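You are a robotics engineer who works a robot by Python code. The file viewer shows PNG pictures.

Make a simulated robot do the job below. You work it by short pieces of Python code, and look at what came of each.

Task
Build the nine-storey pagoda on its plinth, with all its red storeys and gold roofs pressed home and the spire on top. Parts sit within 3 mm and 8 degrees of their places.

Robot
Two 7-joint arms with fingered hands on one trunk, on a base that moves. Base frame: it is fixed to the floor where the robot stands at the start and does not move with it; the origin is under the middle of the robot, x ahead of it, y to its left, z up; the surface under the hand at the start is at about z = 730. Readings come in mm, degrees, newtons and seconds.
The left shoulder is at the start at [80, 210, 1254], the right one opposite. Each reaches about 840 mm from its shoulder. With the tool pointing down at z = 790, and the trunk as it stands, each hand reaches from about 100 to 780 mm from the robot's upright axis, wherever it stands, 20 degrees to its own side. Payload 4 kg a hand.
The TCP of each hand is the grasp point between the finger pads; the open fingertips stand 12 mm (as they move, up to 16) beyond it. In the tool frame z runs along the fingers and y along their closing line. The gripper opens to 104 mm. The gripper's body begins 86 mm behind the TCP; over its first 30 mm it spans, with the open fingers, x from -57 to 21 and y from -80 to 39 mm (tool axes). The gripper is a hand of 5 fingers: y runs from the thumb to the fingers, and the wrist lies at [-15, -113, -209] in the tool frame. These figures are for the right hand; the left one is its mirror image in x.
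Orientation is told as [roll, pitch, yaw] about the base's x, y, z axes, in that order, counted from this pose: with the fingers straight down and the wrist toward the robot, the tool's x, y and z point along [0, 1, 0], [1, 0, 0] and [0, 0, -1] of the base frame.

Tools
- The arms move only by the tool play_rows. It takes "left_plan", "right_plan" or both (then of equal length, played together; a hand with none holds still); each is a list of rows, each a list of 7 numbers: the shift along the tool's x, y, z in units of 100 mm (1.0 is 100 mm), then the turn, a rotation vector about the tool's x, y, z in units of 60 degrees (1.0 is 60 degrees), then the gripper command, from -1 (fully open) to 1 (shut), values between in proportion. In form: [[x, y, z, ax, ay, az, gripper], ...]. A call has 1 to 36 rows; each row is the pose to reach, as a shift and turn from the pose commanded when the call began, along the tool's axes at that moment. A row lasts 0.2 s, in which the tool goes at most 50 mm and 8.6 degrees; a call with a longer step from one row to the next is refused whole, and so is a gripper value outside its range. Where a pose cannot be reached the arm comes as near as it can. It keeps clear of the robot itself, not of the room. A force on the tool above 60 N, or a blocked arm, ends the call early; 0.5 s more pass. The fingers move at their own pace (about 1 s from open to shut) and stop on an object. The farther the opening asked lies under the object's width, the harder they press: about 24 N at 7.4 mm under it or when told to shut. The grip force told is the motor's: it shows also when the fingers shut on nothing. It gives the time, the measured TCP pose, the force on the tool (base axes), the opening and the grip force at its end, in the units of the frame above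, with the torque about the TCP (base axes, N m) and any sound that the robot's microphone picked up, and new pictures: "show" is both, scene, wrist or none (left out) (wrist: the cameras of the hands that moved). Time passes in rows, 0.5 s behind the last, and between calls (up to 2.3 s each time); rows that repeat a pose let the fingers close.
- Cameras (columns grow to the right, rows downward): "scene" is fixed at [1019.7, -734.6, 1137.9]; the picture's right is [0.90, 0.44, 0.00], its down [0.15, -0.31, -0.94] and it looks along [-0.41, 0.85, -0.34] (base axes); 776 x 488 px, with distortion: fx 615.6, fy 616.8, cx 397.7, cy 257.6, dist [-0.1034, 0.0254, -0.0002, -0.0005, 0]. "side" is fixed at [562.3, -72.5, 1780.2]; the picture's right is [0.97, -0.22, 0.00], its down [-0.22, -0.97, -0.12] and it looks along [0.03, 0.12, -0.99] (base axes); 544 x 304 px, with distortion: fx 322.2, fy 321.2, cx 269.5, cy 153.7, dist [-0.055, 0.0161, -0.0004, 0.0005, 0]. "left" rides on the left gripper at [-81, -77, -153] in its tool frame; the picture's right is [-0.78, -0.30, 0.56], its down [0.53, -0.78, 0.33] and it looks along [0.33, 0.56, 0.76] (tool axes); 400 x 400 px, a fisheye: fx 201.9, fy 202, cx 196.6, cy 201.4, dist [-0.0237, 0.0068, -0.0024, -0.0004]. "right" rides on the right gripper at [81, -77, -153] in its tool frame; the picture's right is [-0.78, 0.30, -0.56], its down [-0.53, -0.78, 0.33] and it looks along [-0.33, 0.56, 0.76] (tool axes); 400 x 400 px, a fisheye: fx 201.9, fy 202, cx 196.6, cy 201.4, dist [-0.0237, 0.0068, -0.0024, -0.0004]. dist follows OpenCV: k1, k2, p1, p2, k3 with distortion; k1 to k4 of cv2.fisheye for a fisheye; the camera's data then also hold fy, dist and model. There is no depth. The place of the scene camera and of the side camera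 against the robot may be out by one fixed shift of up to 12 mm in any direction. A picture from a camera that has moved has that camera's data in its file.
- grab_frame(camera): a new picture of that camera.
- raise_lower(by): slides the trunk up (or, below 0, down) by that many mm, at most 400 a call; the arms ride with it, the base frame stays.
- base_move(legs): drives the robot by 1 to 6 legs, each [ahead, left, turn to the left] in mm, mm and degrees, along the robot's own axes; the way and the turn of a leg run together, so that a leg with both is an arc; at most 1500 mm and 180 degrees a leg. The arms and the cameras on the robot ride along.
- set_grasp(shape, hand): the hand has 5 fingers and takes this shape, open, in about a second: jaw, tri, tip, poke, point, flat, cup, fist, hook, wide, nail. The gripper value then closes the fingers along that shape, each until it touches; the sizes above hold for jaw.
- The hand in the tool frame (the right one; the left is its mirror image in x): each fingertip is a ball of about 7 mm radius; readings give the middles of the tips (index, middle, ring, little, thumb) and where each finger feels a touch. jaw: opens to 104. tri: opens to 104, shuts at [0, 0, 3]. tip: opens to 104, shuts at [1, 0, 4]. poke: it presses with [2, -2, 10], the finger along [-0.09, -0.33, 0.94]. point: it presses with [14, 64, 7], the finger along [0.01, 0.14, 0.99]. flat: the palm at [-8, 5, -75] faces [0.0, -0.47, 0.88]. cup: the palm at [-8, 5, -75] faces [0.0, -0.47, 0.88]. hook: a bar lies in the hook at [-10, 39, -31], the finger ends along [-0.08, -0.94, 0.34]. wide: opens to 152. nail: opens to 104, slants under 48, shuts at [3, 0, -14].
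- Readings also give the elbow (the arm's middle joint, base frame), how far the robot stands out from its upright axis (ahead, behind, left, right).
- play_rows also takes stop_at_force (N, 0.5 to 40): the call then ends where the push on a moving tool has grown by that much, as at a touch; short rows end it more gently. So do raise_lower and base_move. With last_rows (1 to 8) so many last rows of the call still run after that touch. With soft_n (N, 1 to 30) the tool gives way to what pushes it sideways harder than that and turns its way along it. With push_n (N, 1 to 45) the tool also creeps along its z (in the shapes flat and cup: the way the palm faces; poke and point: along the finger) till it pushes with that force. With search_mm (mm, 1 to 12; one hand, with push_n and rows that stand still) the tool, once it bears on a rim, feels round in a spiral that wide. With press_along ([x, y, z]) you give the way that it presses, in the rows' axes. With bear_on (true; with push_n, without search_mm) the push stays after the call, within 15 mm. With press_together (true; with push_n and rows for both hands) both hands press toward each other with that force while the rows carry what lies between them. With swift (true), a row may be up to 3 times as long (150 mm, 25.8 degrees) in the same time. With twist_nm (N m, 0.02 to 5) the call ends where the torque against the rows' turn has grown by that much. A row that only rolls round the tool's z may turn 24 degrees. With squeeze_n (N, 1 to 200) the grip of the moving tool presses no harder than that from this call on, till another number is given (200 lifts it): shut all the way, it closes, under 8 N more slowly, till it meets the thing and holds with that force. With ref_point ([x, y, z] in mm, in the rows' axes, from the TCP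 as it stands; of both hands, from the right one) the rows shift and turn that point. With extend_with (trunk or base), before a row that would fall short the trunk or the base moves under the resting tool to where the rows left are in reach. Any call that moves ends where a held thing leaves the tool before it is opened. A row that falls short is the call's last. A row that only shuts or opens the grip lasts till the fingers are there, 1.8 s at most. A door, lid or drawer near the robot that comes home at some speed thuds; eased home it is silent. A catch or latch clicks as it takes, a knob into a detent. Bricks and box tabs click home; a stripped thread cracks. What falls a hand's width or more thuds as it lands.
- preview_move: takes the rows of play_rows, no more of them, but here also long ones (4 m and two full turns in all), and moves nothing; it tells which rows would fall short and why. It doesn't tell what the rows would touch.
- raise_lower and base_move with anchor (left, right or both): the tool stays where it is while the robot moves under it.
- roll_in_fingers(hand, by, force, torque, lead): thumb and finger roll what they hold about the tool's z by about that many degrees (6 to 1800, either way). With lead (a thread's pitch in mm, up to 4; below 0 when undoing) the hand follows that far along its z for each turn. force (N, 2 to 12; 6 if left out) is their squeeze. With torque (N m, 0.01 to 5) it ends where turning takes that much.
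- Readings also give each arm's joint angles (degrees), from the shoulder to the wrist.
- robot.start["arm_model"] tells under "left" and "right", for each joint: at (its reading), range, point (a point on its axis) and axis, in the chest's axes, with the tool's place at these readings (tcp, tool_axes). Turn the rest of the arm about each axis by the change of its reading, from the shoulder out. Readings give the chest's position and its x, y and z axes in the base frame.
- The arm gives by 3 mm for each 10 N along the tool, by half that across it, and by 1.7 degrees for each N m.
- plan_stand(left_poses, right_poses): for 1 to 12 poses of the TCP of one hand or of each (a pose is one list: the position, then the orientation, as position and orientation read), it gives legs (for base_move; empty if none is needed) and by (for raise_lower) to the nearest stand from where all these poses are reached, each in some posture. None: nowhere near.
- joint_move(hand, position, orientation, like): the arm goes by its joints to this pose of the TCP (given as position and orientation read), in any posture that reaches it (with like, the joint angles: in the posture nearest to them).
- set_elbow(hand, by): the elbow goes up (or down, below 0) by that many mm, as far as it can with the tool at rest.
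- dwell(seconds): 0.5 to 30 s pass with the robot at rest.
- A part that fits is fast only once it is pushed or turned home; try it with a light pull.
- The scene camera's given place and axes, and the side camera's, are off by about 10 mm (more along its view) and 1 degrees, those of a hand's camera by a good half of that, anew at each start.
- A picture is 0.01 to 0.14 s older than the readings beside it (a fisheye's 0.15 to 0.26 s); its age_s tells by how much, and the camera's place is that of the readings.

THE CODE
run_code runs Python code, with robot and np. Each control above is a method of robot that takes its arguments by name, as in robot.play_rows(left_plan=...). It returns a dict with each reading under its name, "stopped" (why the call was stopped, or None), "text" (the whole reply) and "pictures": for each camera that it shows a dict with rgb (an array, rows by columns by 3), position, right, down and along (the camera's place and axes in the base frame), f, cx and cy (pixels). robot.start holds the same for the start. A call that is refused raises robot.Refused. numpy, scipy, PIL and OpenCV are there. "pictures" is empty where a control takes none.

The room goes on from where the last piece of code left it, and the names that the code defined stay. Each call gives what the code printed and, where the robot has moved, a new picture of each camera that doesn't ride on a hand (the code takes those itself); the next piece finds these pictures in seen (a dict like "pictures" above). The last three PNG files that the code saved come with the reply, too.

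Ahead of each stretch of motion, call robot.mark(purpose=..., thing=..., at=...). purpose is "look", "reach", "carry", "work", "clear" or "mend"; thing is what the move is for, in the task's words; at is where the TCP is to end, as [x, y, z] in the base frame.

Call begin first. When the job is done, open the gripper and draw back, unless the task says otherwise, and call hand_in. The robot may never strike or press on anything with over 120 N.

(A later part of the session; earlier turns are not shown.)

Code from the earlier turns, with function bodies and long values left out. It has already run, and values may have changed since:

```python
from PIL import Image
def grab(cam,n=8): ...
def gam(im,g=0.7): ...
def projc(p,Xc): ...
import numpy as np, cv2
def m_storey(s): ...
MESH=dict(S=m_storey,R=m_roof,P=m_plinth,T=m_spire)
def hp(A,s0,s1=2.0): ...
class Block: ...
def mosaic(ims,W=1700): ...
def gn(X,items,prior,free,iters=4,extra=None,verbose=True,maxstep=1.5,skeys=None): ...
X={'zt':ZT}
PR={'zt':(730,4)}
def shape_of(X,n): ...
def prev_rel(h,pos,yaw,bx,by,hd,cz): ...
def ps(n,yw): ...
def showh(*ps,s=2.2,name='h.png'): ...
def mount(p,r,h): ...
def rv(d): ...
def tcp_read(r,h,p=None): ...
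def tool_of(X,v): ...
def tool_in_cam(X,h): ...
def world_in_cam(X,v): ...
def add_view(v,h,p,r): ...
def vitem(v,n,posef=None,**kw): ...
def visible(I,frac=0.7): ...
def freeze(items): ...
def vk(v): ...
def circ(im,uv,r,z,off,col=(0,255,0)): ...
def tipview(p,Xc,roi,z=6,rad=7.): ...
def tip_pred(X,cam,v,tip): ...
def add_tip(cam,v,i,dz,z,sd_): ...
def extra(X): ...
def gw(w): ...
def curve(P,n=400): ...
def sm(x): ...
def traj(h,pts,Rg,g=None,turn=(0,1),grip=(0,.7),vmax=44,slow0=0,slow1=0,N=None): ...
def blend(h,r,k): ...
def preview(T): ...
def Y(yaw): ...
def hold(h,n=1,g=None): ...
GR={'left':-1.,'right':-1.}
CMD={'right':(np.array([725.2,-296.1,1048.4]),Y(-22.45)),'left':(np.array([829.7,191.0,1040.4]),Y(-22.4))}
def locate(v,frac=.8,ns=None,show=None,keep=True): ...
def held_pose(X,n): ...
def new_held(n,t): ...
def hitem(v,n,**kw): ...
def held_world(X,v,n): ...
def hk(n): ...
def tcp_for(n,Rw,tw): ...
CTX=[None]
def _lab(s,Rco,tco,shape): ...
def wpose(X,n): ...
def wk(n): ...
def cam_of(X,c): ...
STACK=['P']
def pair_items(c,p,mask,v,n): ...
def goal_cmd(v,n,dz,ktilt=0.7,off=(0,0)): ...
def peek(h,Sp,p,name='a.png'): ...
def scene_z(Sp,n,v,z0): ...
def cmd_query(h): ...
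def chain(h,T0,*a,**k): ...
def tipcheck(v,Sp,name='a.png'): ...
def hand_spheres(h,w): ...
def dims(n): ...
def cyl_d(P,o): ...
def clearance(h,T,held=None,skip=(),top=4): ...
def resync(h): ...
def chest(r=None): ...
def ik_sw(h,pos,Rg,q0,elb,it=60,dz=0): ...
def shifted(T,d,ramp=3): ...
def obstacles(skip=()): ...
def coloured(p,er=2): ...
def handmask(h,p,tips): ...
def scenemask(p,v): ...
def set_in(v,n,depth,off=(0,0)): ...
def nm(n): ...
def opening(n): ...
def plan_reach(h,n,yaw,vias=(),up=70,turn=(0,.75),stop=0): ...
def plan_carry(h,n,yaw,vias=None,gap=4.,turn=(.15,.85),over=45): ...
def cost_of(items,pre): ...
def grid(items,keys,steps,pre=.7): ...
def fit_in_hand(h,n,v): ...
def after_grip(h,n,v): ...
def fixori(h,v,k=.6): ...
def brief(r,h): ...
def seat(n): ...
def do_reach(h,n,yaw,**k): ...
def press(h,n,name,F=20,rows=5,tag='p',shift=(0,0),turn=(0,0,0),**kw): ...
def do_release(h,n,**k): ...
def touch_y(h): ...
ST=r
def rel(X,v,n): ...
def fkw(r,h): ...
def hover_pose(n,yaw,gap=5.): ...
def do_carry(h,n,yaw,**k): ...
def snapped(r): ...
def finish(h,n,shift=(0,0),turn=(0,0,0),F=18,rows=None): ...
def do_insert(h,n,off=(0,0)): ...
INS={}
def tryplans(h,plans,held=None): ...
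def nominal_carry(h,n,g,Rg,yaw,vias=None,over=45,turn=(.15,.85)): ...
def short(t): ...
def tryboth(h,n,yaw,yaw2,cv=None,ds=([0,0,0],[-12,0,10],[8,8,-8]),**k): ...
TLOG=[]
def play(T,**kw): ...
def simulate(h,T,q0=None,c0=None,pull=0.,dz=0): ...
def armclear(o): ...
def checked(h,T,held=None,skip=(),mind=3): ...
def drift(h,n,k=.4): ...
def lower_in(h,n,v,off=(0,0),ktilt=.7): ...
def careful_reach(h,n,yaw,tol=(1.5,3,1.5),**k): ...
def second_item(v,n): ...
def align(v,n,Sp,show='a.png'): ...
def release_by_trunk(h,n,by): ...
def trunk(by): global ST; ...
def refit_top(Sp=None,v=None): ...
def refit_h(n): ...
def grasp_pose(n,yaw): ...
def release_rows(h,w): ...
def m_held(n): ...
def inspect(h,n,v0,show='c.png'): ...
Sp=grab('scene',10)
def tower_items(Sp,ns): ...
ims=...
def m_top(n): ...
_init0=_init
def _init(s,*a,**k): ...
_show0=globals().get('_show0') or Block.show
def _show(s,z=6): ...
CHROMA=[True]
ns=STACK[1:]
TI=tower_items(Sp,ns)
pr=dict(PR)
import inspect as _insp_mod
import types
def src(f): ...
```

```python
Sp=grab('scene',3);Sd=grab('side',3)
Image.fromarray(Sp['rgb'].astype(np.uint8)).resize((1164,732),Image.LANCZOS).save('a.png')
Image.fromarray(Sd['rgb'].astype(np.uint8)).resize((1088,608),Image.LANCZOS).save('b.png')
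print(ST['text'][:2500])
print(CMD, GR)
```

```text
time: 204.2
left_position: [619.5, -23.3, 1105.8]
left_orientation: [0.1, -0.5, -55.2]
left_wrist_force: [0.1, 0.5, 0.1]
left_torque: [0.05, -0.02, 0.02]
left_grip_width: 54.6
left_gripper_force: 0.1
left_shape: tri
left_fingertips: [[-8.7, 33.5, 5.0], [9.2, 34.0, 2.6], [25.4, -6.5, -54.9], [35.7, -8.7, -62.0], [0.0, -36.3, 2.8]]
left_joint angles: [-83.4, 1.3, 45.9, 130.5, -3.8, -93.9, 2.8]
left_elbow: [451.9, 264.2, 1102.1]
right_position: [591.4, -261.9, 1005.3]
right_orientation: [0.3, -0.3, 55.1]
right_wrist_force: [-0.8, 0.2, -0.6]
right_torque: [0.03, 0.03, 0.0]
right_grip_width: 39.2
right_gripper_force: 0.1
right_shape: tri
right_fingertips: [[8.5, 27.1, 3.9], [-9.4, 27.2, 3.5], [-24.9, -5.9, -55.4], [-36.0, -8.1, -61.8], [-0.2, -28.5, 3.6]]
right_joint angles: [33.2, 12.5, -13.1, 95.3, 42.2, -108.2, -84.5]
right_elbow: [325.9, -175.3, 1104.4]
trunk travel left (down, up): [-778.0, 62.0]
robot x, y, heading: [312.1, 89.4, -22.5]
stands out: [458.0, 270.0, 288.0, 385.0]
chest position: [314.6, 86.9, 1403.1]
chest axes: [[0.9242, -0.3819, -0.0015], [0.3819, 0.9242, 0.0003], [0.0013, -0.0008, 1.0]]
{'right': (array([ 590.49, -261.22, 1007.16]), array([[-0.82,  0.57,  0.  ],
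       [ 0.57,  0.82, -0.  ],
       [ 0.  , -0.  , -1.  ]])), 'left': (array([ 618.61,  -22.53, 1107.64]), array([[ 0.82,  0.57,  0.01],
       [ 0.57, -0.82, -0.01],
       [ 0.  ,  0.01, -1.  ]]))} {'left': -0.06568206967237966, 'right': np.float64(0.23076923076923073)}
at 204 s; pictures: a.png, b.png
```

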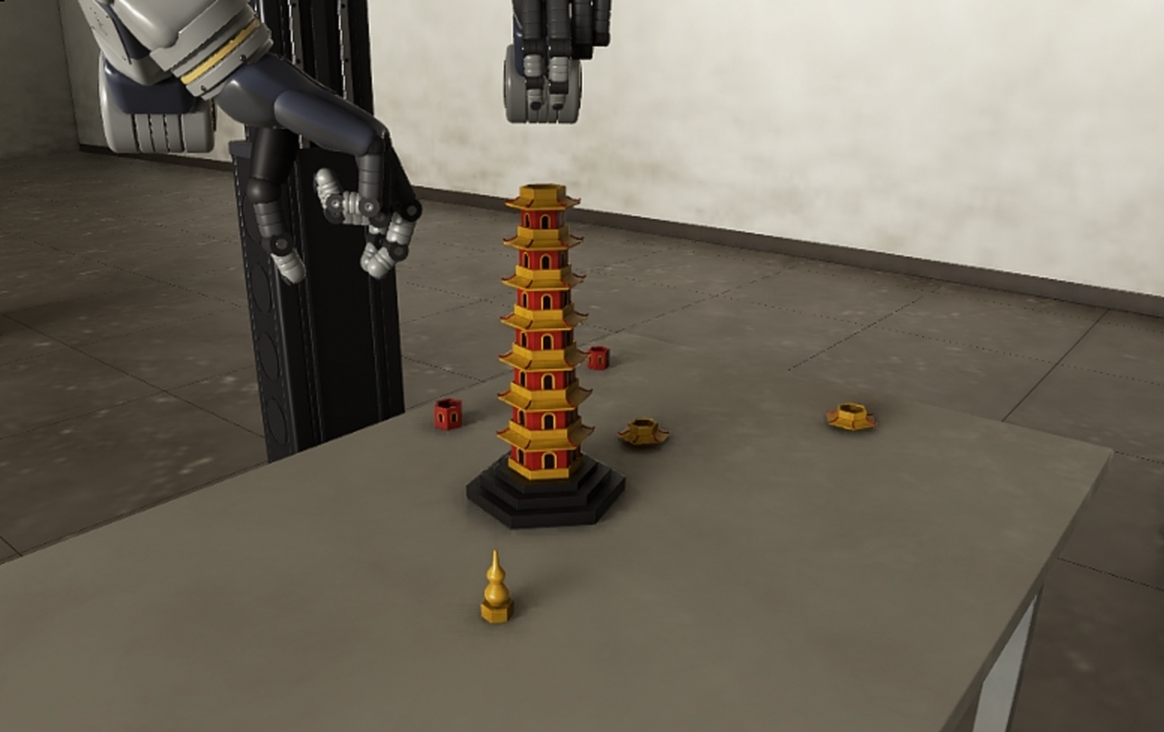

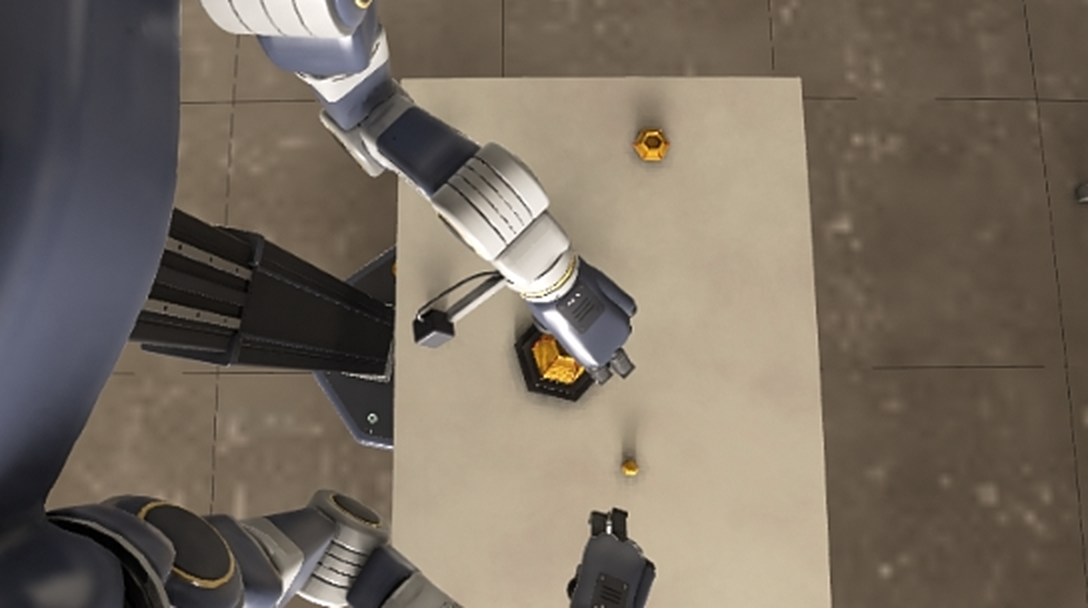

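```python
print(shape_of(X,'S8'), seat('S8'), opening('S8'))
for yaw,yaw2 in[(-90,-55),(-30,-55)]:
    try:
        T,T2=tryboth('left','S8',yaw,yaw2,cv=[[440,85,850],[520,130,930],[610,90,1100]],vias=[[630,100,1090],[560,160,950]],up=60,turn=(.1,.7))
        o=simulate('left',T+T2);print(np.array([q[0] for q in o]).round()[::2])
    except Exception as e: print('err',e)
for yaw,yaw2 in[(90,65),(30,65),(30,5)]:
    try:
        T,T2=tryboth('right','S8',yaw,yaw2,cv=[[432,80,850],[480,20,1050],[560,-20,1110]],vias=[[480,-140,980],[450,0,880]],up=60,turn=(.1,.7))
        o=simulate('right',T+T2);print(np.array([q[0] for q in o]).round()[::3])
    except Exception as e: print('err',e)
```

```text
{'h': 25.9, 't': 3.376103352773073, 'w': 2.4816412393545417, 'wf': 1.5721506702673242, 'w0': 9.245092476661524, 'w1': 17.16131499942303, 'a': 15.106055149971942} (21.397198996300503, 11.597198996300502) 52.21211029994389
-90 -55 14 14 ['ok', 'ok', 'ok'] [('tower', (47.1, 3, 'sph0')), ('plinth', (84.3, 14, 'sph10'))]
[[-82.  -5.  47. 133.   1. -92.   4.]
 [-73. -36.  42. 139.  20. -72.   8.]
 [-67. -58.  31. 132.  29. -43.  -5.]
 [-70. -59.  19. 121.  26. -28. -13.]
 [-69. -50.   8. 110.  18. -24. -16.]
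 [-56. -40.  -5.  95.   7. -19. -15.]
 [-56. -33.  -6.  80.   8. -11. -15.]
 [-56. -34.  -6.  82.   8. -12. -15.]
 [-59. -43.  -1. 101.  10. -22. -15.]
 [-58. -52.   6. 117.  13. -29. -12.]
 [-54. -53.  14. 130.  16. -41.  -8.]
 [-52. -40.  22. 139.  14. -64.  -1.]
 [-57. -12.  24. 136.   3. -88.   4.]
 [-60.  -7.  22. 127.  -2. -84.   6.]]
-30 -55 14 14 ['ok', 'ok', 'ok'] [('tower', (47.7, 3, 'sph0')), ('plinth', (72.2, 14, 'sph5'))]
[[-82.  -5.  47. 133.   1. -92.   4.]
 [-73. -35.  38. 139.  10. -73.  18.]
 [-58. -53.  14. 135.  -9. -51.  34.]
 [-39. -54.  -7. 123. -36. -41.  50.]
 [-22. -52. -23. 107. -61. -36.  68.]
 [-13. -45. -32.  88. -79. -36.  86.]
 [-12. -37. -35.  73. -87. -36. 100.]
 [-12. -39. -34.  76. -85. -35.  98.]
 [-15. -49. -28.  96. -72. -33.  76.]
 [-27. -53. -19. 115. -48. -36.  53.]
 [-44. -52.  -3. 130. -24. -46.  36.]
 [-57. -41.  17. 140.  -0. -65.  19.]
 [-64. -13.  29. 136.   4. -88.   6.]
 [-66.  -7.  28. 127.  -1. -84.   7.]]
90 65 14 13 ['ok', 'ok', 'ok'] [('tower', (58.2, 7, 'sph10')), ('plinth', (91.5, 14, 'sph9'))]
[[  33.    9.  -13.   99.   41. -108.  -85.]
 [  32.  -13.  -14.  112.   34. -106.  -97.]
 [  23.  -28.  -20.  109.   26.  -94. -109.]
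 [  19.  -32.  -34.   94.   20.  -75. -107.]
 [  23.  -26.  -40.   71.   24.  -59. -112.]
 [  20.  -30.  -37.   85.   20.  -67. -107.]
 [  21.  -36.  -39.  112.   16.  -84.  -94.]
 [  35.  -24.  -55.  128.   17. -104.  -71.]
 [  33.   25.  -69.  115.   49.  -91.  -33.]]
30 65 14 13 ['ok', 'ok', 'ok'] [('tower', (59.1, 7, 'sph5')), ('plinth', (83.9, 14, 'sph10'))]
[[  33.    9.  -13.   99.   41. -108.  -85.]
 [  34.  -21.  -13.  116.   33.  -97.  -89.]
 [  34.  -50.  -15.  116.   28.  -64.  -94.]
 [  35.  -60.  -21.   98.   32.  -35. -103.]
 [  30.  -47.  -26.   74.   48.  -21. -111.]
 [  34.  -56.  -23.   87.   37.  -28. -106.]
 [  39.  -66.  -29.  116.   13.  -54.  -98.]
 [  53.  -53.  -56.  132.   -5.  -96.  -92.]
 [  91.  -45.  -92.  115.   -9. -114.  -91.]]
30 5 14 13 ['ok', 'ok', 'ok'] [('tower', (59.1, 7, 'sph5')), ('plinth', (83.9, 14, 'sph10'))]
[[  33.    9.  -13.   99.   41. -108.  -85.]
 [  34.  -21.  -13.  116.   33.  -97.  -89.]
 [  34.  -50.  -15.  116.   28.  -64.  -94.]
 [  35.  -60.  -21.   98.   32.  -35. -103.]
 [  30.  -47.  -26.   74.   48.  -21. -111.]
 [  34.  -56.  -23.   87.   37.  -28. -106.]
 [  35.  -66.  -28.  116.   14.  -34.  -84.]
 [  27.  -66.  -51.  134.  -26.  -49.  -34.]
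 [  60.  -60.  -74.  126.  -34.  -66.  -39.]]
at 204 s; pictures: scene, side
```

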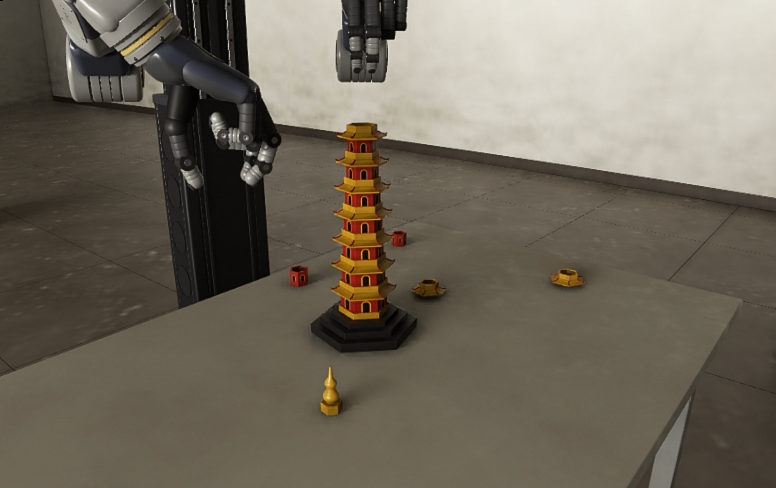

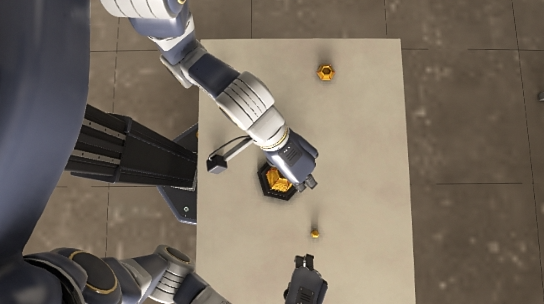

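```python
careful_reach('left','S8',-90,tol=(1.6,3.5,1.3),vias=[[630,100,1090],[560,160,950]],up=60,turn=(.1,.7))
print(ST['left_grip_width'],ST['left_gripper_force'],ST['left_joint angles'])
```

```text
14 rows: every row is in reach [('S8', (8.2, 14, 'sph2')), ('tower', (47.1, 3, 'sph0')), ('plinth', (84.3, 14, 'sph10')), ('other hand', (143.7, 1, ''))]
  arm to tower 169 end joints [-56. -31.  -6.  77.   8.  -9. -15.]
left t 207.4 pos [431.3, 78.4, 755.3] ori [0.0, -0.1, -90.3] F [-0.1, -0.5, -0.2] w 52.5 gf 0.1   
   elbow [ 428.  423. 1160.] q [-55. -32.  -7.  77.   9.  -9. -17.] chest 1403.8
aS8 ['R9', 'S8'] delta [-0.92 -1.06 -1.17  0.07  0.25 -0.08] tcp [430.75  79.1  755.61] [  0.28   0.   -90.11]
 part in the open hand [ 0.45 -0.94 25.48 -0.04 -0.01 -0.47] error [0.45 0.26 1.08]
left t 210.3 pos [431.6, 78.8, 755.1] ori [0.0, -0.2, -90.3] F [-0.1, -1.1, 1.1] w 22.2 gf 16.8   
   elbow [ 428.  423. 1160.] q [-55. -32.  -7.  77.   9.  -9. -17.] chest 1403.8 left_touch: [[-9.3, 13.6, 4.2], [5.5, 15.0, 4.5], -, -, [0.8, -15.1, 3.4]]
gS8 ['R9'] delta [ 1.47 -0.83 -0.35  0.07  0.17 -0.01] tcp [433.46  79.21 754.62] [  0.2   -0.08 -90.18]
 expected [-2.36 -0.93 24.4 ] in hand [-1.   -0.98 24.38 -0.83  0.16 -4.42]
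Traceback (most recent call last):
  File "code106", line 1, in <module>
    careful_reach('left','S8',-90,tol=(1.6,3.5,1.3),vias=[[630,100,1090],[560,160,950]],up=60,turn=(.1,.7))
    ~~~~~~~~~~~~~^^^^^^^^^^^^^^^^^^^^^^^^^^^^^^^^^^^^^^^^^^^^^^^^^^^^^^^^^^^^^^^^^^^^^^^^^^^^^^^^^^^^^^^^^^
  File "code82", line 18, in careful_reach
    assert r[h+'_gripper_force']>18 and r[h+'_grip_width']>2*X[n+'.a']-14
           ^^^^^^^^^^^^^^^^^^^^^^^^^^^^^^^^^^^^^^^^^^^^^^^^^^^^^^^^^^^^^^
AssertionError
at 210 s; pictures: scene, side, b.png
```

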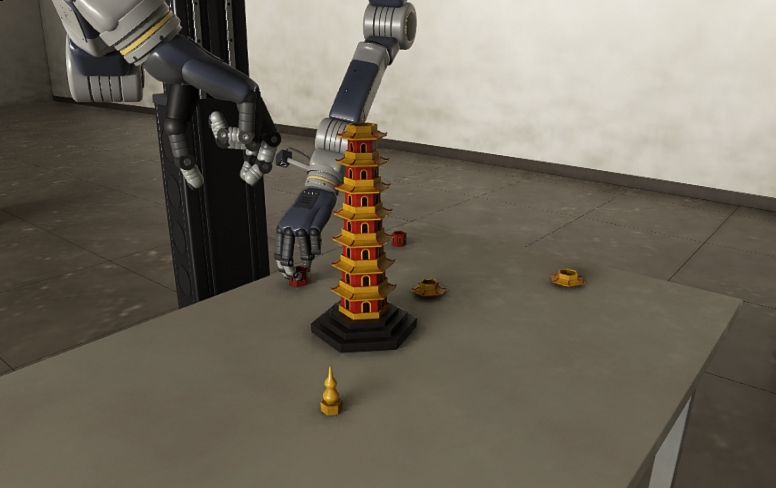

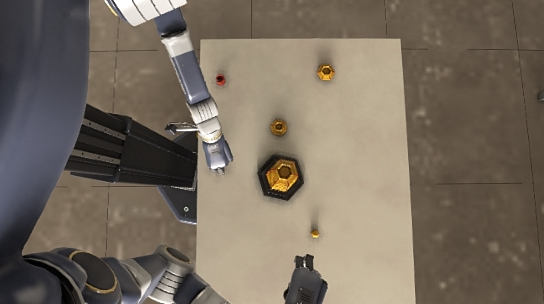

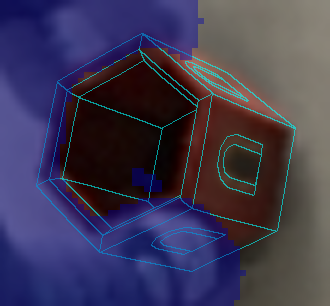

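```python
print(ST['text'][:900])
p=grab('left',3);Image.fromarray(gam(p['rgb']) if False else p['rgb'].astype(np.uint8)).resize((900,900),Image.LANCZOS).save('a.png')
print([ (r['left_grip_width'],r['left_gripper_force'],r.get('left_touch')) for T,q,r in TLOG[-14:] if 'left' in T])
print({k:v for k,v in p.items() if k!='rgb'})
```

```text
time: 210.3
left_position: [431.6, 78.8, 755.1]
left_orientation: [0.0, -0.2, -90.3]
left_wrist_force: [-0.1, -1.1, 1.1]
left_mean force: [0.06, 0.02, 0.13]
left_torque: [-0.03, 0.0, 0.03]
left_grip_width: 22.2
left_gripper_force: 16.8
left_shape: tri
left_fingertips: [[-8.7, 19.3, 4.5], [9.3, 17.8, 2.9], [25.7, -5.3, -65.4], [37.1, -5.3, -69.6], [0.2, -19.2, 3.4]]
left_touch: [[-9.3, 13.6, 4.2], [5.5, 15.0, 4.5], -, -, [0.8, -15.1, 3.4]]
left_joint angles: [-54.9, -31.6, -6.7, 77.4, 9.3, -9.1, -17.1]
left_elbow: [428.4, 423.2, 1159.9]
right_position: [591.0, -262.0, 1005.8]
right_orientation: [0.2, -0.3, 55.1]
right_wrist_force: [0.1, -0.1, 0.2]
right_mean force: [0.07, -0.01, -0.07]
right_torque: [-0.02, -0.01, -0.04]
right_grip_width: 39.2
right_gripper_force: 0.1
right_shape: tri
right_fingertips: [[8.5, 27.1, 3.9], [-9.4, 27.2, 3.5], [-24.9, -5.9, -55.4], [-36.0, -8.1, -61.8], [-0.2
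[(53.5, 0.1, None), (27.6, 24.0, [[-8.8, 16.1, 3.9], [9.3, 17.1, 3.3], None, None, [0.0, -18.6, 1.7]]), (27.5, 24.1, [[-9.5, 16.5, 4.0], [7.7, 16.5, 3.2], None, None, [-0.8, -19.3, 2.5]]), (27.8, 23.8, [[-8.9, 17.3, 4.2], [7.7, 17.1, 2.7], None, None, [-0.9, -19.2, 2.5]]), (28.2, 24.3, [[-8.3, 17.3, 4.3], [9.2, 16.9, 2.8], None, None, [0.0, -18.9, 2.3]]), (54.6, 0.0, None), (52.5, 0.1, None), (22.2, 16.8, [[-9.3, 13.6, 4.2], [5.5, 15.0, 4.5], None, None, [0.8, -15.1, 3.4]])]
{'position': array([351.9, 155.3, 905.5]), 'right': array([-0.77,  0.3 , -0.56]), 'down': array([ 0.54,  0.78, -0.33]), 'along': array([ 0.33, -0.56, -0.76]), 'f': 201.9, 'cx': 196.6, 'cy': 201.4, 'fy': 202.0, 'dist': array([-0.02,  0.01, -0.  , -0.  ]), 'model': 'fisheye', 'age_s': 0.224, 'f32': array([[[0.  , 0.  , 0.  ],
        [0.  , 0.33, 0.  ],
        [0.33, 1.  , 0.33],
        ...,
        [0.33, 0.33, 0.33],
        [0.33, 0.33, 1.  ],
        [0.  , 0.33, 0.67]],

       [[0.  , 0.33, 0.33],
        [0.  , 0.  , 0.  ],
        [0.  , 0.  , 0.  ],
        ...,
        [0.33, 0.  , 0.  ],
        [0.67, 0.33, 0.67],
        [0.  , 0.33, 0.  ]],

       [[0.33, 0.33, 1.  ],
        [0.33, 0.  , 0.  ],
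        [0.  , 0.33, 0.  ],
        ...,
        [0.33, 0.  , 0.  ],
        [0.33, 0.33, 0.33],
        [0.  , 0.33, 0.  ]],

       ...,

       [[1.  , 0.33, 0.67],
        [0.33, 0.  , 0.  ],
        [0.33, 0.67, 0.33],
        ...,
        [0.33, 0.67, 0.33],
        [0.33, 0.33, 0.  ],
        [0.67, 0.33, 0.  ]],

       [[0.67, 0.  , 0.33],
        [0.67, 0.67, 0.67],
        [0.  , 0.  , 0.  ],
        ...,
        [0.33, 0.  , 0.  ],
        [0.  , 0.  , 0.  ],
        [0.67, 0.67, 0.  ]],

       [[0.67, 0.  , 0.  ],
        [0.67, 0.33, 0.  ],
        [0.33, 0.33, 0.  ],
        ...,
        [0.33, 0.33, 0.33],
        [0.33, 0.  , 0.67],
        [0.67, 0.33, 0.67]]], shape=(400, 400, 3), dtype=float32)}
at 210 s; pictures: a.png
```

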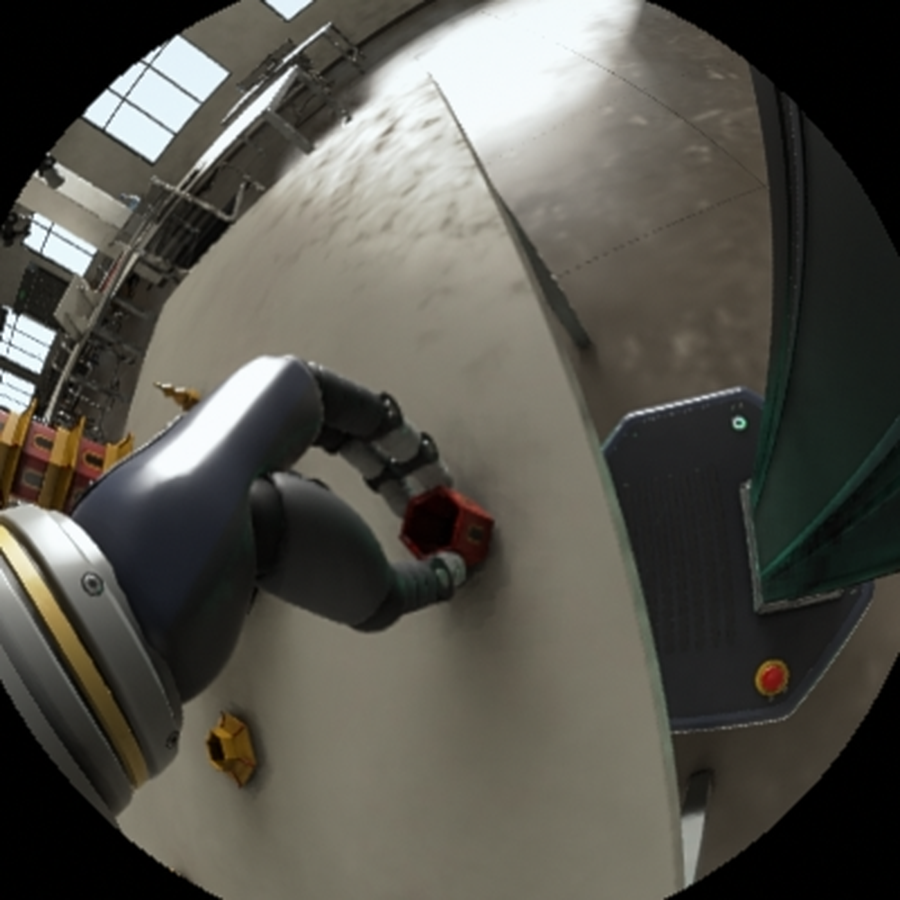

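```python
out=do_carry('left','S8',-55,vias=[[440,85,850],[520,130,930],[610,90,1100]],gap=4.5)
print(ST['left_touch'],ST['left_gripper_force'])
```

```text
14 rows: every row is in reach [('tower', (4.2, 14, 'part')), ('plinth', (89.2, 1, 'sph10')), ('other hand', (134.9, 14, '')), ('R9', (158.1, 1, 'sph9'))]
  arm to tower 172 end joints [-49.  -7.   8. 125.  -7. -82.  11.]
  on the way [('tower', (30.3, 12, 'part')), ('plinth', (89.2, 1, 'sph10'))]
left t 213.8 pos [617.5, -20.6, 1057.5] ori [0.5, 0.1, -51.0] F [0.3, -0.5, -0.1] w 20.9 gf 17.3   
   elbow [ 445.  308. 1111.] q [-49.  -8.   8. 126.  -7. -82.  11.] chest 1404.8 left_touch: [[-9.5, 15.3, 4.1], [4.9, 13.1, 5.4], -, -, [-0.3, -15.2, 2.1]]
hS8 ['R8', 'R9'] delta [ 0.36  0.03  0.17 -0.05  0.07  0.03] tcp [ 618.08  -20.16 1056.47] [  0.54   0.06 -51.07]
  pre 1.2 [-1.59 -0.22 24.78] [ 0.92  0.08 -2.34]
  pre 0.6 [-1.67 -0.21 24.5 ] [ 0.4   0.42 -2.43]
  pre 0 [-1.77 -0.06 24.27] [ 0.71  1.13 -2.24]
 held [-2.05 -0.86 24.84 -0.93  1.13 -6.29] sd [0.21 0.29 0.37 0.55 0.68 0.54] 
 tcp [ 618.36  -20.49 1057.51] [  0.46   0.1  -51.05] cmd [ 619.35  -20.8  1057.77] [  0.44   0.02 -50.94] top [ 618.12  -20.89 1008.38    4.91] rim,home [21.4 11.6]
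[[-9.5, 15.3, 4.1], [4.9, 13.1, 5.4], None, None, [-0.3, -15.2, 2.1]] 17.3
at 214 s; pictures: scene, side, a.png
```

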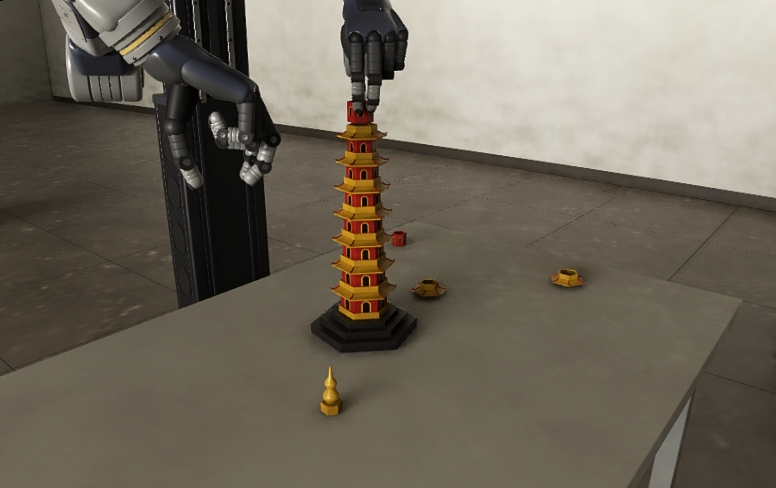

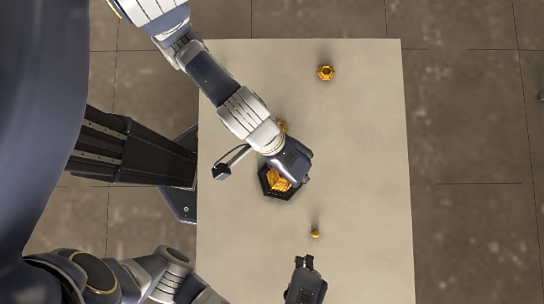

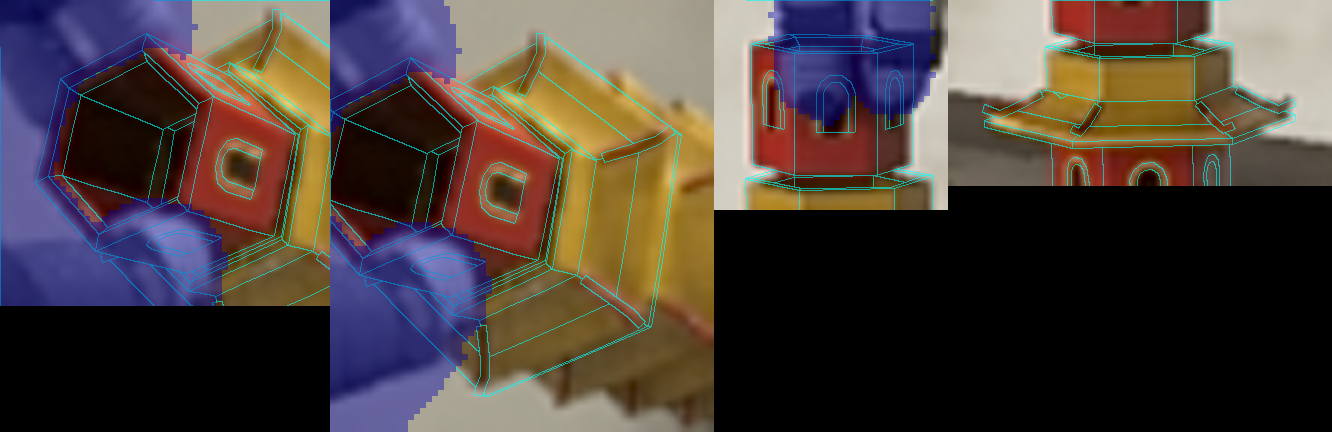

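```python
print(drift('left','S8',.35))
do_insert('left','S8',off=drift('left','S8',.35))
```

```text
[-0.35  0.35]
left t 215.3 pos [621.1, -20.6, 1054.7] ori [0.7, -1.0, -48.8] F [0.3, -0.5, 1.5] w 21.2 gf 23.7   | STOP stopped in row 5 (left hand): the force on the tool changed by as much
   elbow [ 444.  315. 1108.] q [-49.  -9.   7. 125. -10. -80.  15.] chest 1404.8 left_touch: [[-9.0, 14.4, 4.1], [4.3, 14.0, 6.0], -, -, [-0.7, -15.2, 3.0]]
sS889 ['R8', 'R9'] delta [ 0.01 -0.2   0.35 -0.   -0.07  0.03] tcp [ 621.    -20.67 1053.19] [  0.61  -1.04 -48.72]
  pre 1.2 [ 0.77 -0.71 20.85] [ 0.26 -0.02 -0.55]
  pre 0.6 [ 0.52 -0.77 20.46] [ 0.04  0.34 -0.62]
  pre 0 [ 0.75 -0.97 19.97] [-0.23  0.38 -0.65]
 held [-2.08 -0.54 25.03 -1.13  1.09 -7.06] sd [0.22 0.27 0.4  0.61 0.54 0.51] 
 tcp [ 620.61  -20.68 1053.48] [  0.63  -1.08 -48.72] cmd [ 620.19  -20.28 1053.27] [  0.66  -1.   -48.71] top [ 618.45  -20.85 1008.44    4.87] rim,home [21.4 11.6]
  depth 1.4 off [ 0.75 -0.97] turn [-0.23  0.38 -0.65]
NOT PRESSED
at 215 s; pictures: scene, side, c.png
```

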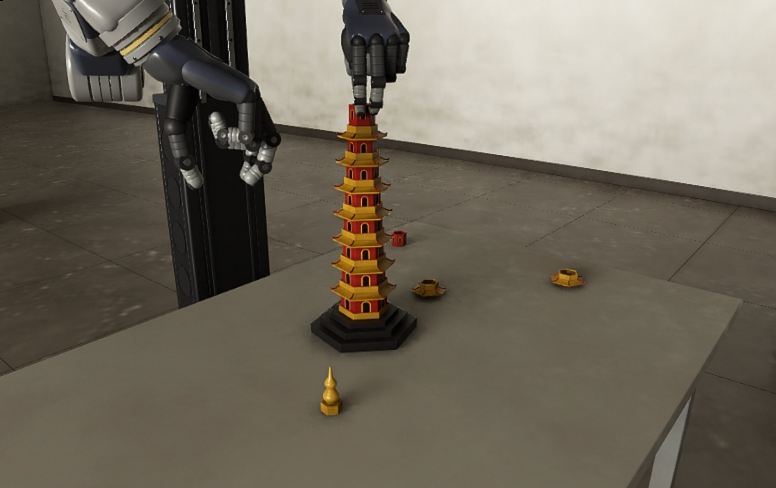

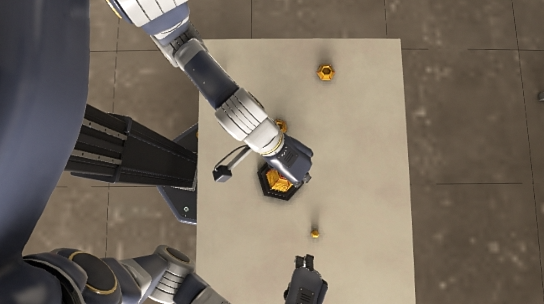

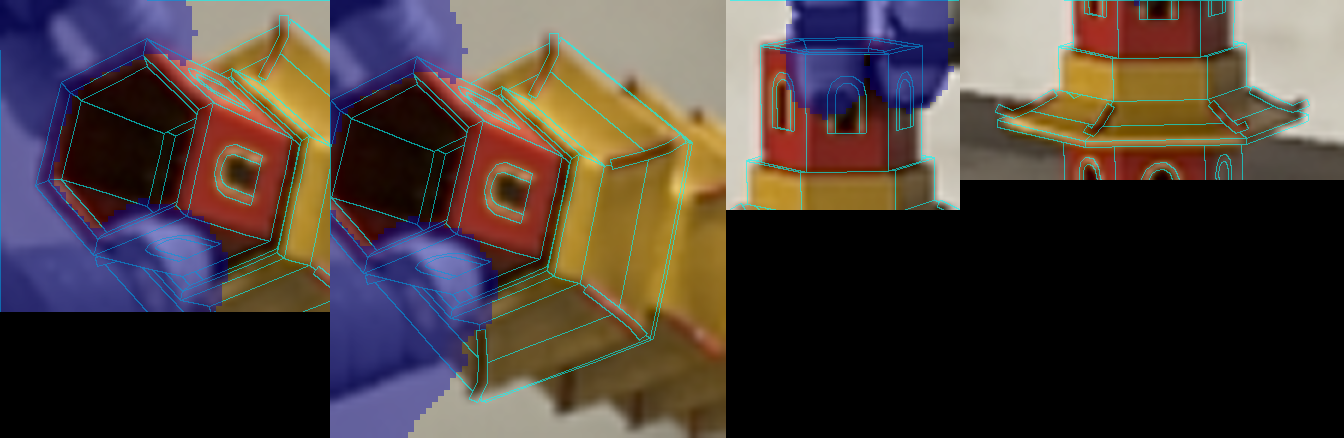

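```python
v=INS['S8'][0];print(INS['S8'])
robot.mark(purpose='carry',thing=nm('S8'),at=[619.5,-19.8,1047])
lower_in('left','S8',v)
INS['S8']=inspect('left','S8',v)
```

```text
('sS889', array([ 0.75, -0.97, 19.97]), array([-0.23,  0.38, -0.65]), np.float64(1.4231658323479763))
left t 216.5 pos [620.9, -20.9, 1047.7] ori [1.2, -1.0, -48.2] F [0.1, 0.7, 1.2] w 21.5 gf 16.8   
   elbow [ 444.  319. 1116.] q [-50. -10.   6. 124. -11. -79.  16.] chest 1404.8 left_touch: [[-8.0, 15.7, 4.2], [5.3, 13.9, 5.4], -, -, [-1.1, -15.5, 3.1]]
sS890 ['R8', 'R9'] delta [ 0.26 -0.68  0.09  0.13  0.12 -0.  ] tcp [ 621.06  -20.14 1047.44] [  1.32  -0.89 -48.15]
  pre 1.2 [ 1.04 -0.42 15.24] [ 0.3  -0.35  0.02]
  pre 0.6 [ 0.81 -0.41 15.36] [ 0.55 -0.15 -0.06]
  pre 0 [ 0.83 -0.57 15.22] [ 0.21  0.2  -0.13]
 held [-2.84 -0.38 25.16 -1.3   1.19 -7.05] sd [0.27 0.3  0.4  0.7  0.58 0.59] 
 tcp [ 620.82  -19.92 1048.91] [  1.21  -0.98 -48.15] cmd [ 619.91  -19.56 1049.44] [  1.12  -1.01 -48.12] top [ 618.3   -20.93 1008.47    4.94] rim,home [21.4 11.6]
  depth 6.2 off [ 0.83 -0.57] turn [ 0.21  0.2  -0.13]
at 216 s; pictures: scene, side, c.png
```

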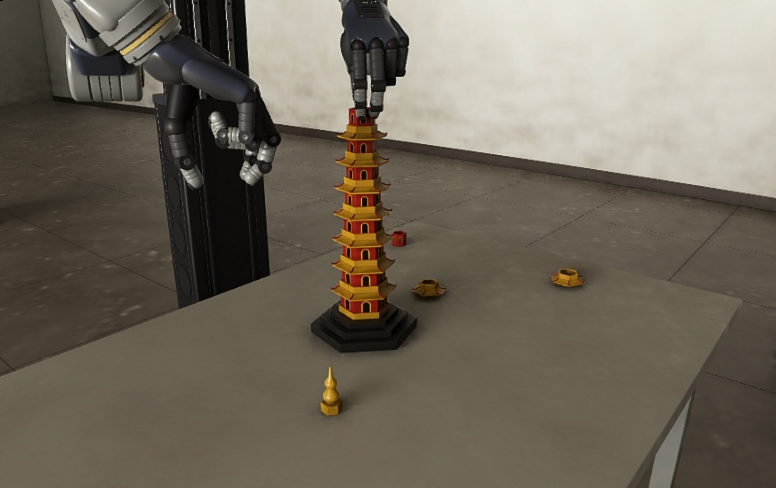

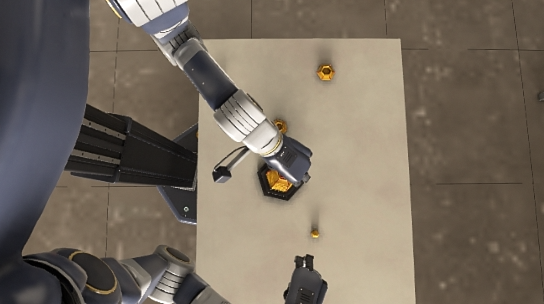

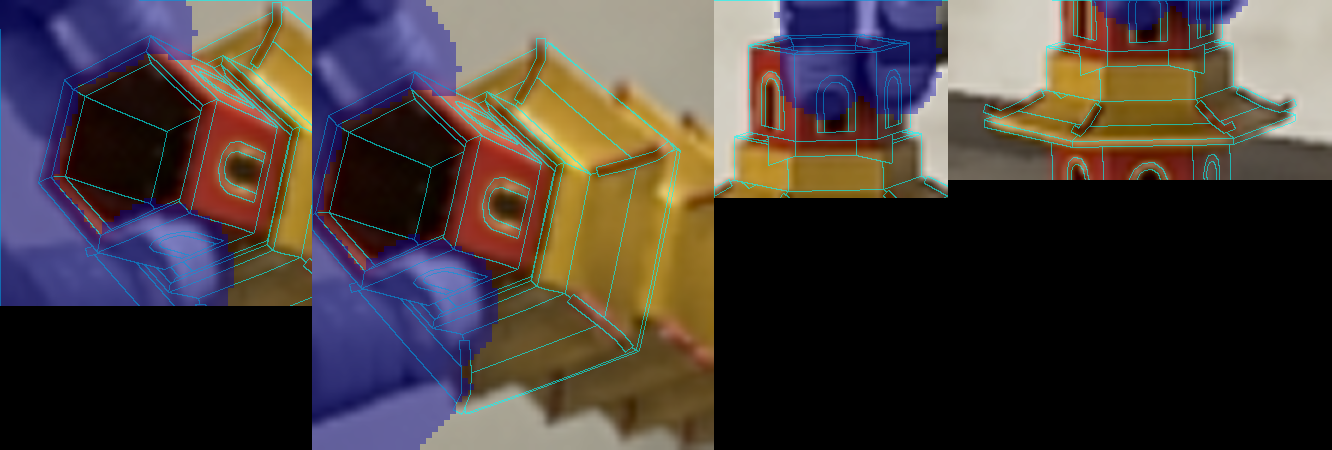

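```python
out=finish('left','S8',shift=(-.4,.3))
```

```text
left t 217.8 pos [621.3, -20.9, 1042.7] ori [0.9, -1.8, -48.0] F [0.0, 2.6, 18.1] w 21.9 gf 24.2 | HEARD snap 
   elbow [ 440.  320. 1111.] q [-49. -11.   6. 124. -11. -76.  17.] chest 1405.1 left_touch: [[-9.0, 14.7, 4.4], [5.0, 13.8, 7.4], -, -, [-1.5, -13.3, 3.0]]
  S8 sits at [ 618.21  -20.98 1019.31    4.68] above the one below: 10.84
  home would be 11.60
  snap True height over home -0.75
at 218 s; pictures: scene, side, a.png, b.png
```

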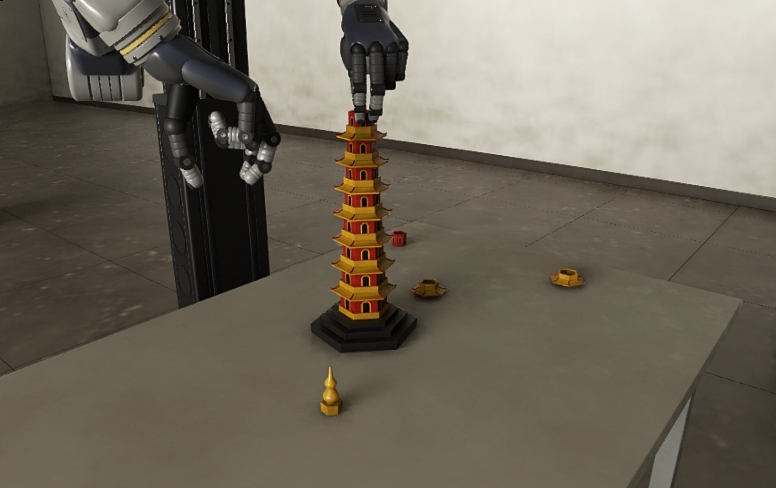

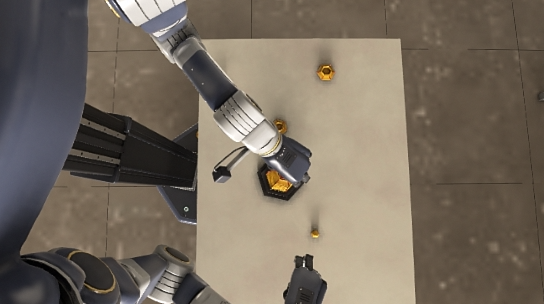

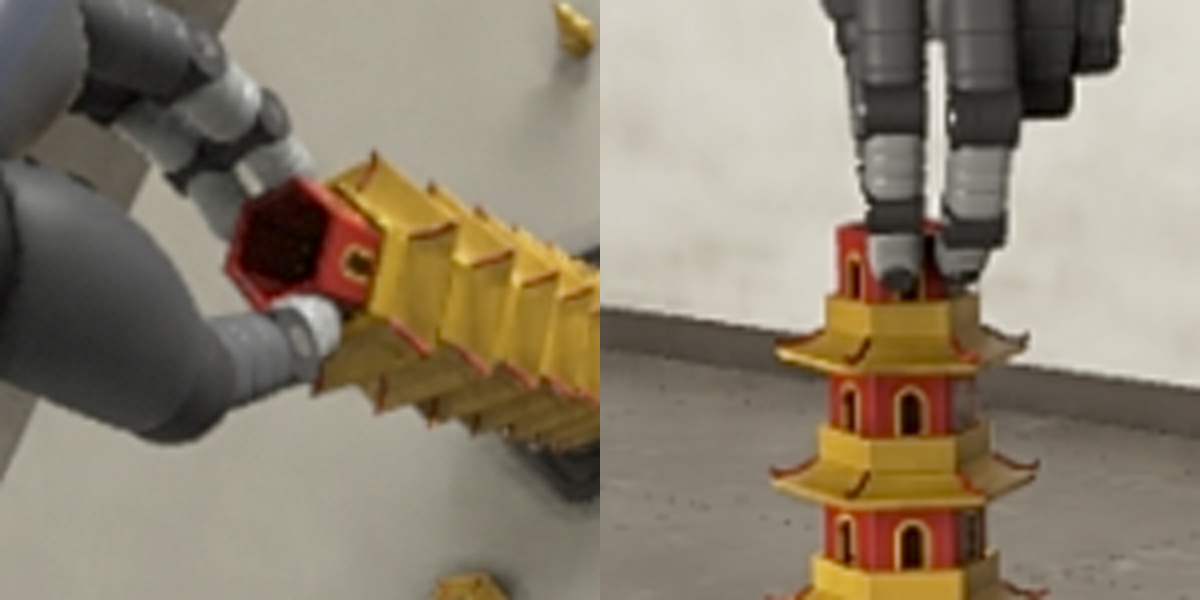

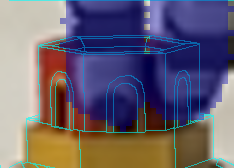

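```python
do_release('left','S8')
ims=[refit_top(),refit_h('S8')];mosaic(ims,'c.png') if False else None
print(STACK[-1],[round(X[k],2) for k in wk('S8')],seat('R8'))
for yaw,yaw2 in[(-42,-55),(18,-55)]:
    T,T2=tryboth('left','R8',yaw,yaw2,cv=[[845,290,850],[740,140,1060],[650,30,1115]],vias=[[680,70,1085],[800,230,940]],up=55,turn=(0,.7))
    o=simulate('left',T+T2);print(np.array([q[0] for q in o]).round()[::3])
```

```text
unload by 6.8
5 every row is in reach 
 released; heard None None [621.0, -19.8, 1069.1] elbow [448.5, 302.8, 1107.3]
  S8 sits at [ 618.43  -20.8  1019.7     4.78] above the one below: 11.23
[(0.228, [618.45, -20.84, 1019.66, 4.82]), (0.229, [618.45, -20.83, 1019.71, 4.81]), (0.228, [618.46, -20.84, 1019.69, 4.81])]
S8 height 26.02408432414172 [618.46, -20.8, 1019.66, 4.79]
S8 [618.46, -20.8, 1019.66, 4.79] (np.float64(26.02408432414172), np.float64(22.52408432414172))
-42 -55 15 16 ['ok', 'ok', 'ok'] [('tower', (17.1, 1, 'sph0')), ('other hand', (139.9, 1, ''))]
[[ -47.   -8.    9.  128.   -7.  -83.   11.]
 [ -33.  -16.   28.  127.   17.  -76.  -14.]
 [ -27.  -13.   46.  110.   32.  -70.  -39.]
 [ -18.    6.   64.   83.   30.  -71.  -72.]
 [   9.   23.   65.   48.   19.  -61. -101.]
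 [  11.   23.   65.   45.   19.  -59. -103.]
 [ -21.    6.   67.   82.   30.  -71.  -74.]
 [ -33.   -9.   56.  108.   34.  -76.  -46.]
 [ -39.  -10.   45.  126.   26.  -86.  -27.]
 [ -54.   -1.   29.  133.    5.  -95.   -5.]
 [ -60.   -5.   22.  127.   -2.  -85.    6.]]
18 -55 16 17 ['ok', 'ok', 'ok'] [('tower', (17.2, 1, 'sph0')), ('other hand', (140.1, 1, ''))]
[[-47.  -8.   8. 128.  -9. -84.  13.]
 [-37. -17.  19. 129.  -5. -76.  16.]
 [-29. -19.  24. 119.  -9. -68.  28.]
 [-23. -12.  30.  99. -15. -58.  37.]
 [-16.  -0.  43.  72. -15. -37.  24.]
 [-11.   7.  47.  53. -20. -22.  20.]
 [-21.  -6.  39.  81. -15. -43.  31.]
 [-27. -16.  35. 107.  -0. -58.  16.]
 [-33. -17.  36. 122.  11. -70.  -1.]
 [-41.  -9.  34. 132.  15. -88. -12.]
 [-55.  -1.  20. 130.  -1. -92.   2.]]
at 220 s; pictures: scene, side
```

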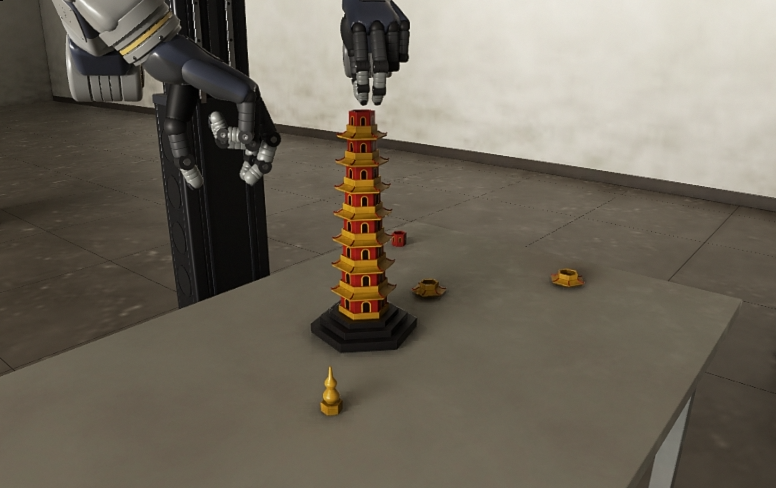

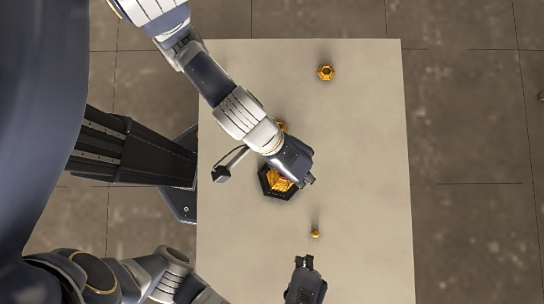

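```python
am=robot.start['arm_model']['left'];print([j['range'] for j in am['joints']] if 'joints' in am else am.keys())
careful_reach('left','R8',-42,tol=(1.6,3.5,1.3),vias=[[680,70,1085],[800,230,940]],up=55,turn=(0,.7))
```

```text
dict_keys(['at', 'range', 'point', 'axis', 'slides', 'tcp', 'tool_axes'])
15 rows: every row is in reach [('R8', (4.2, 15, 'sph0')), ('tower', (17.1, 1, 'sph0')), ('other hand', (139.9, 1, '')), ('R9', (186.2, 15, 'sph15'))]
  arm to tower 160 end joints [  17.   25.   64.   38.   17.  -55. -107.]
left t 223.7 pos [848.2, 296.6, 753.7] ori [-0.1, -0.2, -41.9] F [-0.1, -0.6, 0.9] w 48.6 gf 0.0   
   elbow [ 580.  223. 1126.] q [  16.   24.   63.   39.   19.  -56. -107.] chest 1403.7
aR8 ['R8'] delta [-1.38  0.49 -1.19 -0.07 -0.07 -0.15] tcp [848.06 294.91 754.37] [ -0.26  -0.33 -41.7 ]
 part in the open hand [ 1.51  0.25 24.45 -0.    0.04 -0.26] error [1.51 1.45 1.35]
left t 225.3 pos [849.0, 295.8, 752.7] ori [-0.1, -0.2, -41.9] F [-0.1, 0.6, 2.0] w 25.5 gf 23.8   
   elbow [ 582.  222. 1127.] q [  17.   25.   63.   38.   18.  -56. -108.] chest 1403.7 left_touch: [[-9.5, 13.9, 3.1], [7.2, 14.0, 7.0], -, -, [0.3, -19.0, 3.9]]
gR8 [] delta [0. 0. 0. 0. 0. 0.] tcp [849.87 295.71 751.45] [ -0.18  -0.22 -41.83]
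 expected [-0.44 -0.75 21.24] in hand [ 0.16 -3.12 21.61 -0.32  1.3   0.24]
at 225 s; pictures: scene, side, b.png
```

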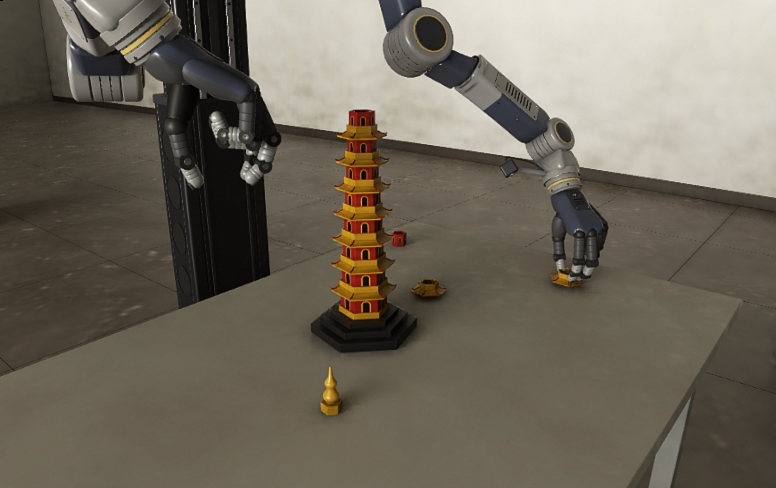

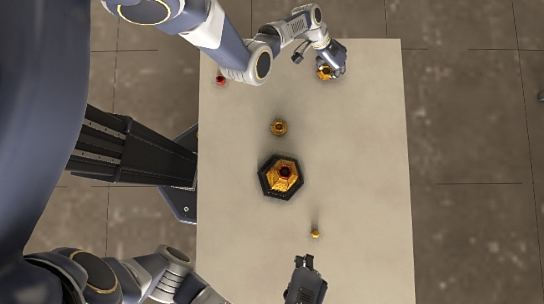

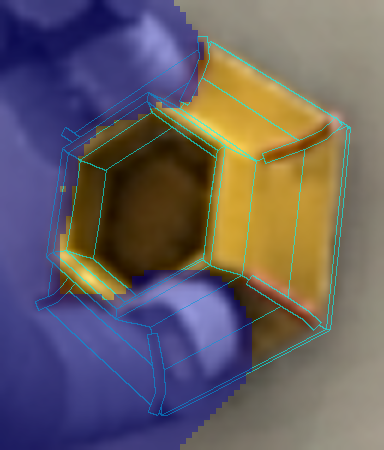

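```python
out=do_carry('left','R8',-55,vias=[[845,290,850],[740,140,1060],[650,30,1115]],gap=4.5)
print(ST['left_touch'],ST['left_gripper_force'])
```

```text
16 rows: every row is in reach [('tower', (4.3, 16, 'part')), ('other hand', (134.1, 16, '')), ('R9', (179.6, 3, 'part')), ('plinth', (243.5, 6, 'part'))]
  arm to tower 161 end joints [-58.  -6.  19. 127.  -2. -84.   6.]
  on the way [('tower', (33.6, 14, 'part')), ('other hand', (149.7, 14, ''))]
left t 229.2 pos [619.0, -24.4, 1073.1] ori [0.0, -0.4, -55.3] F [0.1, 0.9, 0.9] w 21.8 gf 23.7   
   elbow [ 452.  302. 1107.] q [-57.  -6.  18. 127.  -2. -84.   6.] chest 1406.0 left_touch: [[-8.6, 13.7, 4.8], [7.0, 14.0, 5.9], -, -, [-0.7, -17.4, 3.0]]
hR8 ['R9'] delta [ 0.34 -0.72  0.65  0.1   0.04 -0.02] tcp [ 618.78  -23.24 1071.4 ] [  0.06  -0.34 -55.32]
  pre 1.2 [-1.91  0.45 31.55] [2.38 0.89 0.38]
  pre 0.6 [-1.69  0.49 31.84] [2.62 1.06 0.14]
  pre 0 [-1.38  0.19 31.85] [ 2.34  0.63 -0.14]
 held [ 0.98 -2.3  22.15  0.76  2.74  0.04] sd [0.2  0.23 0.35 0.55 0.5  0.36] 
 tcp [ 617.49  -22.96 1073.64] [  0.05  -0.46 -55.39] cmd [ 619.28  -23.09 1071.57] [  0.1   -0.53 -55.4 ] top [ 618.49  -20.83 1019.62    4.8 ] rim,home [26.02 22.52]
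[[-8.6, 13.7, 4.8], [7.0, 14.0, 5.9], None, None, [-0.7, -17.4, 3.0]] 23.7
at 229 s; pictures: scene, side, a.png
```

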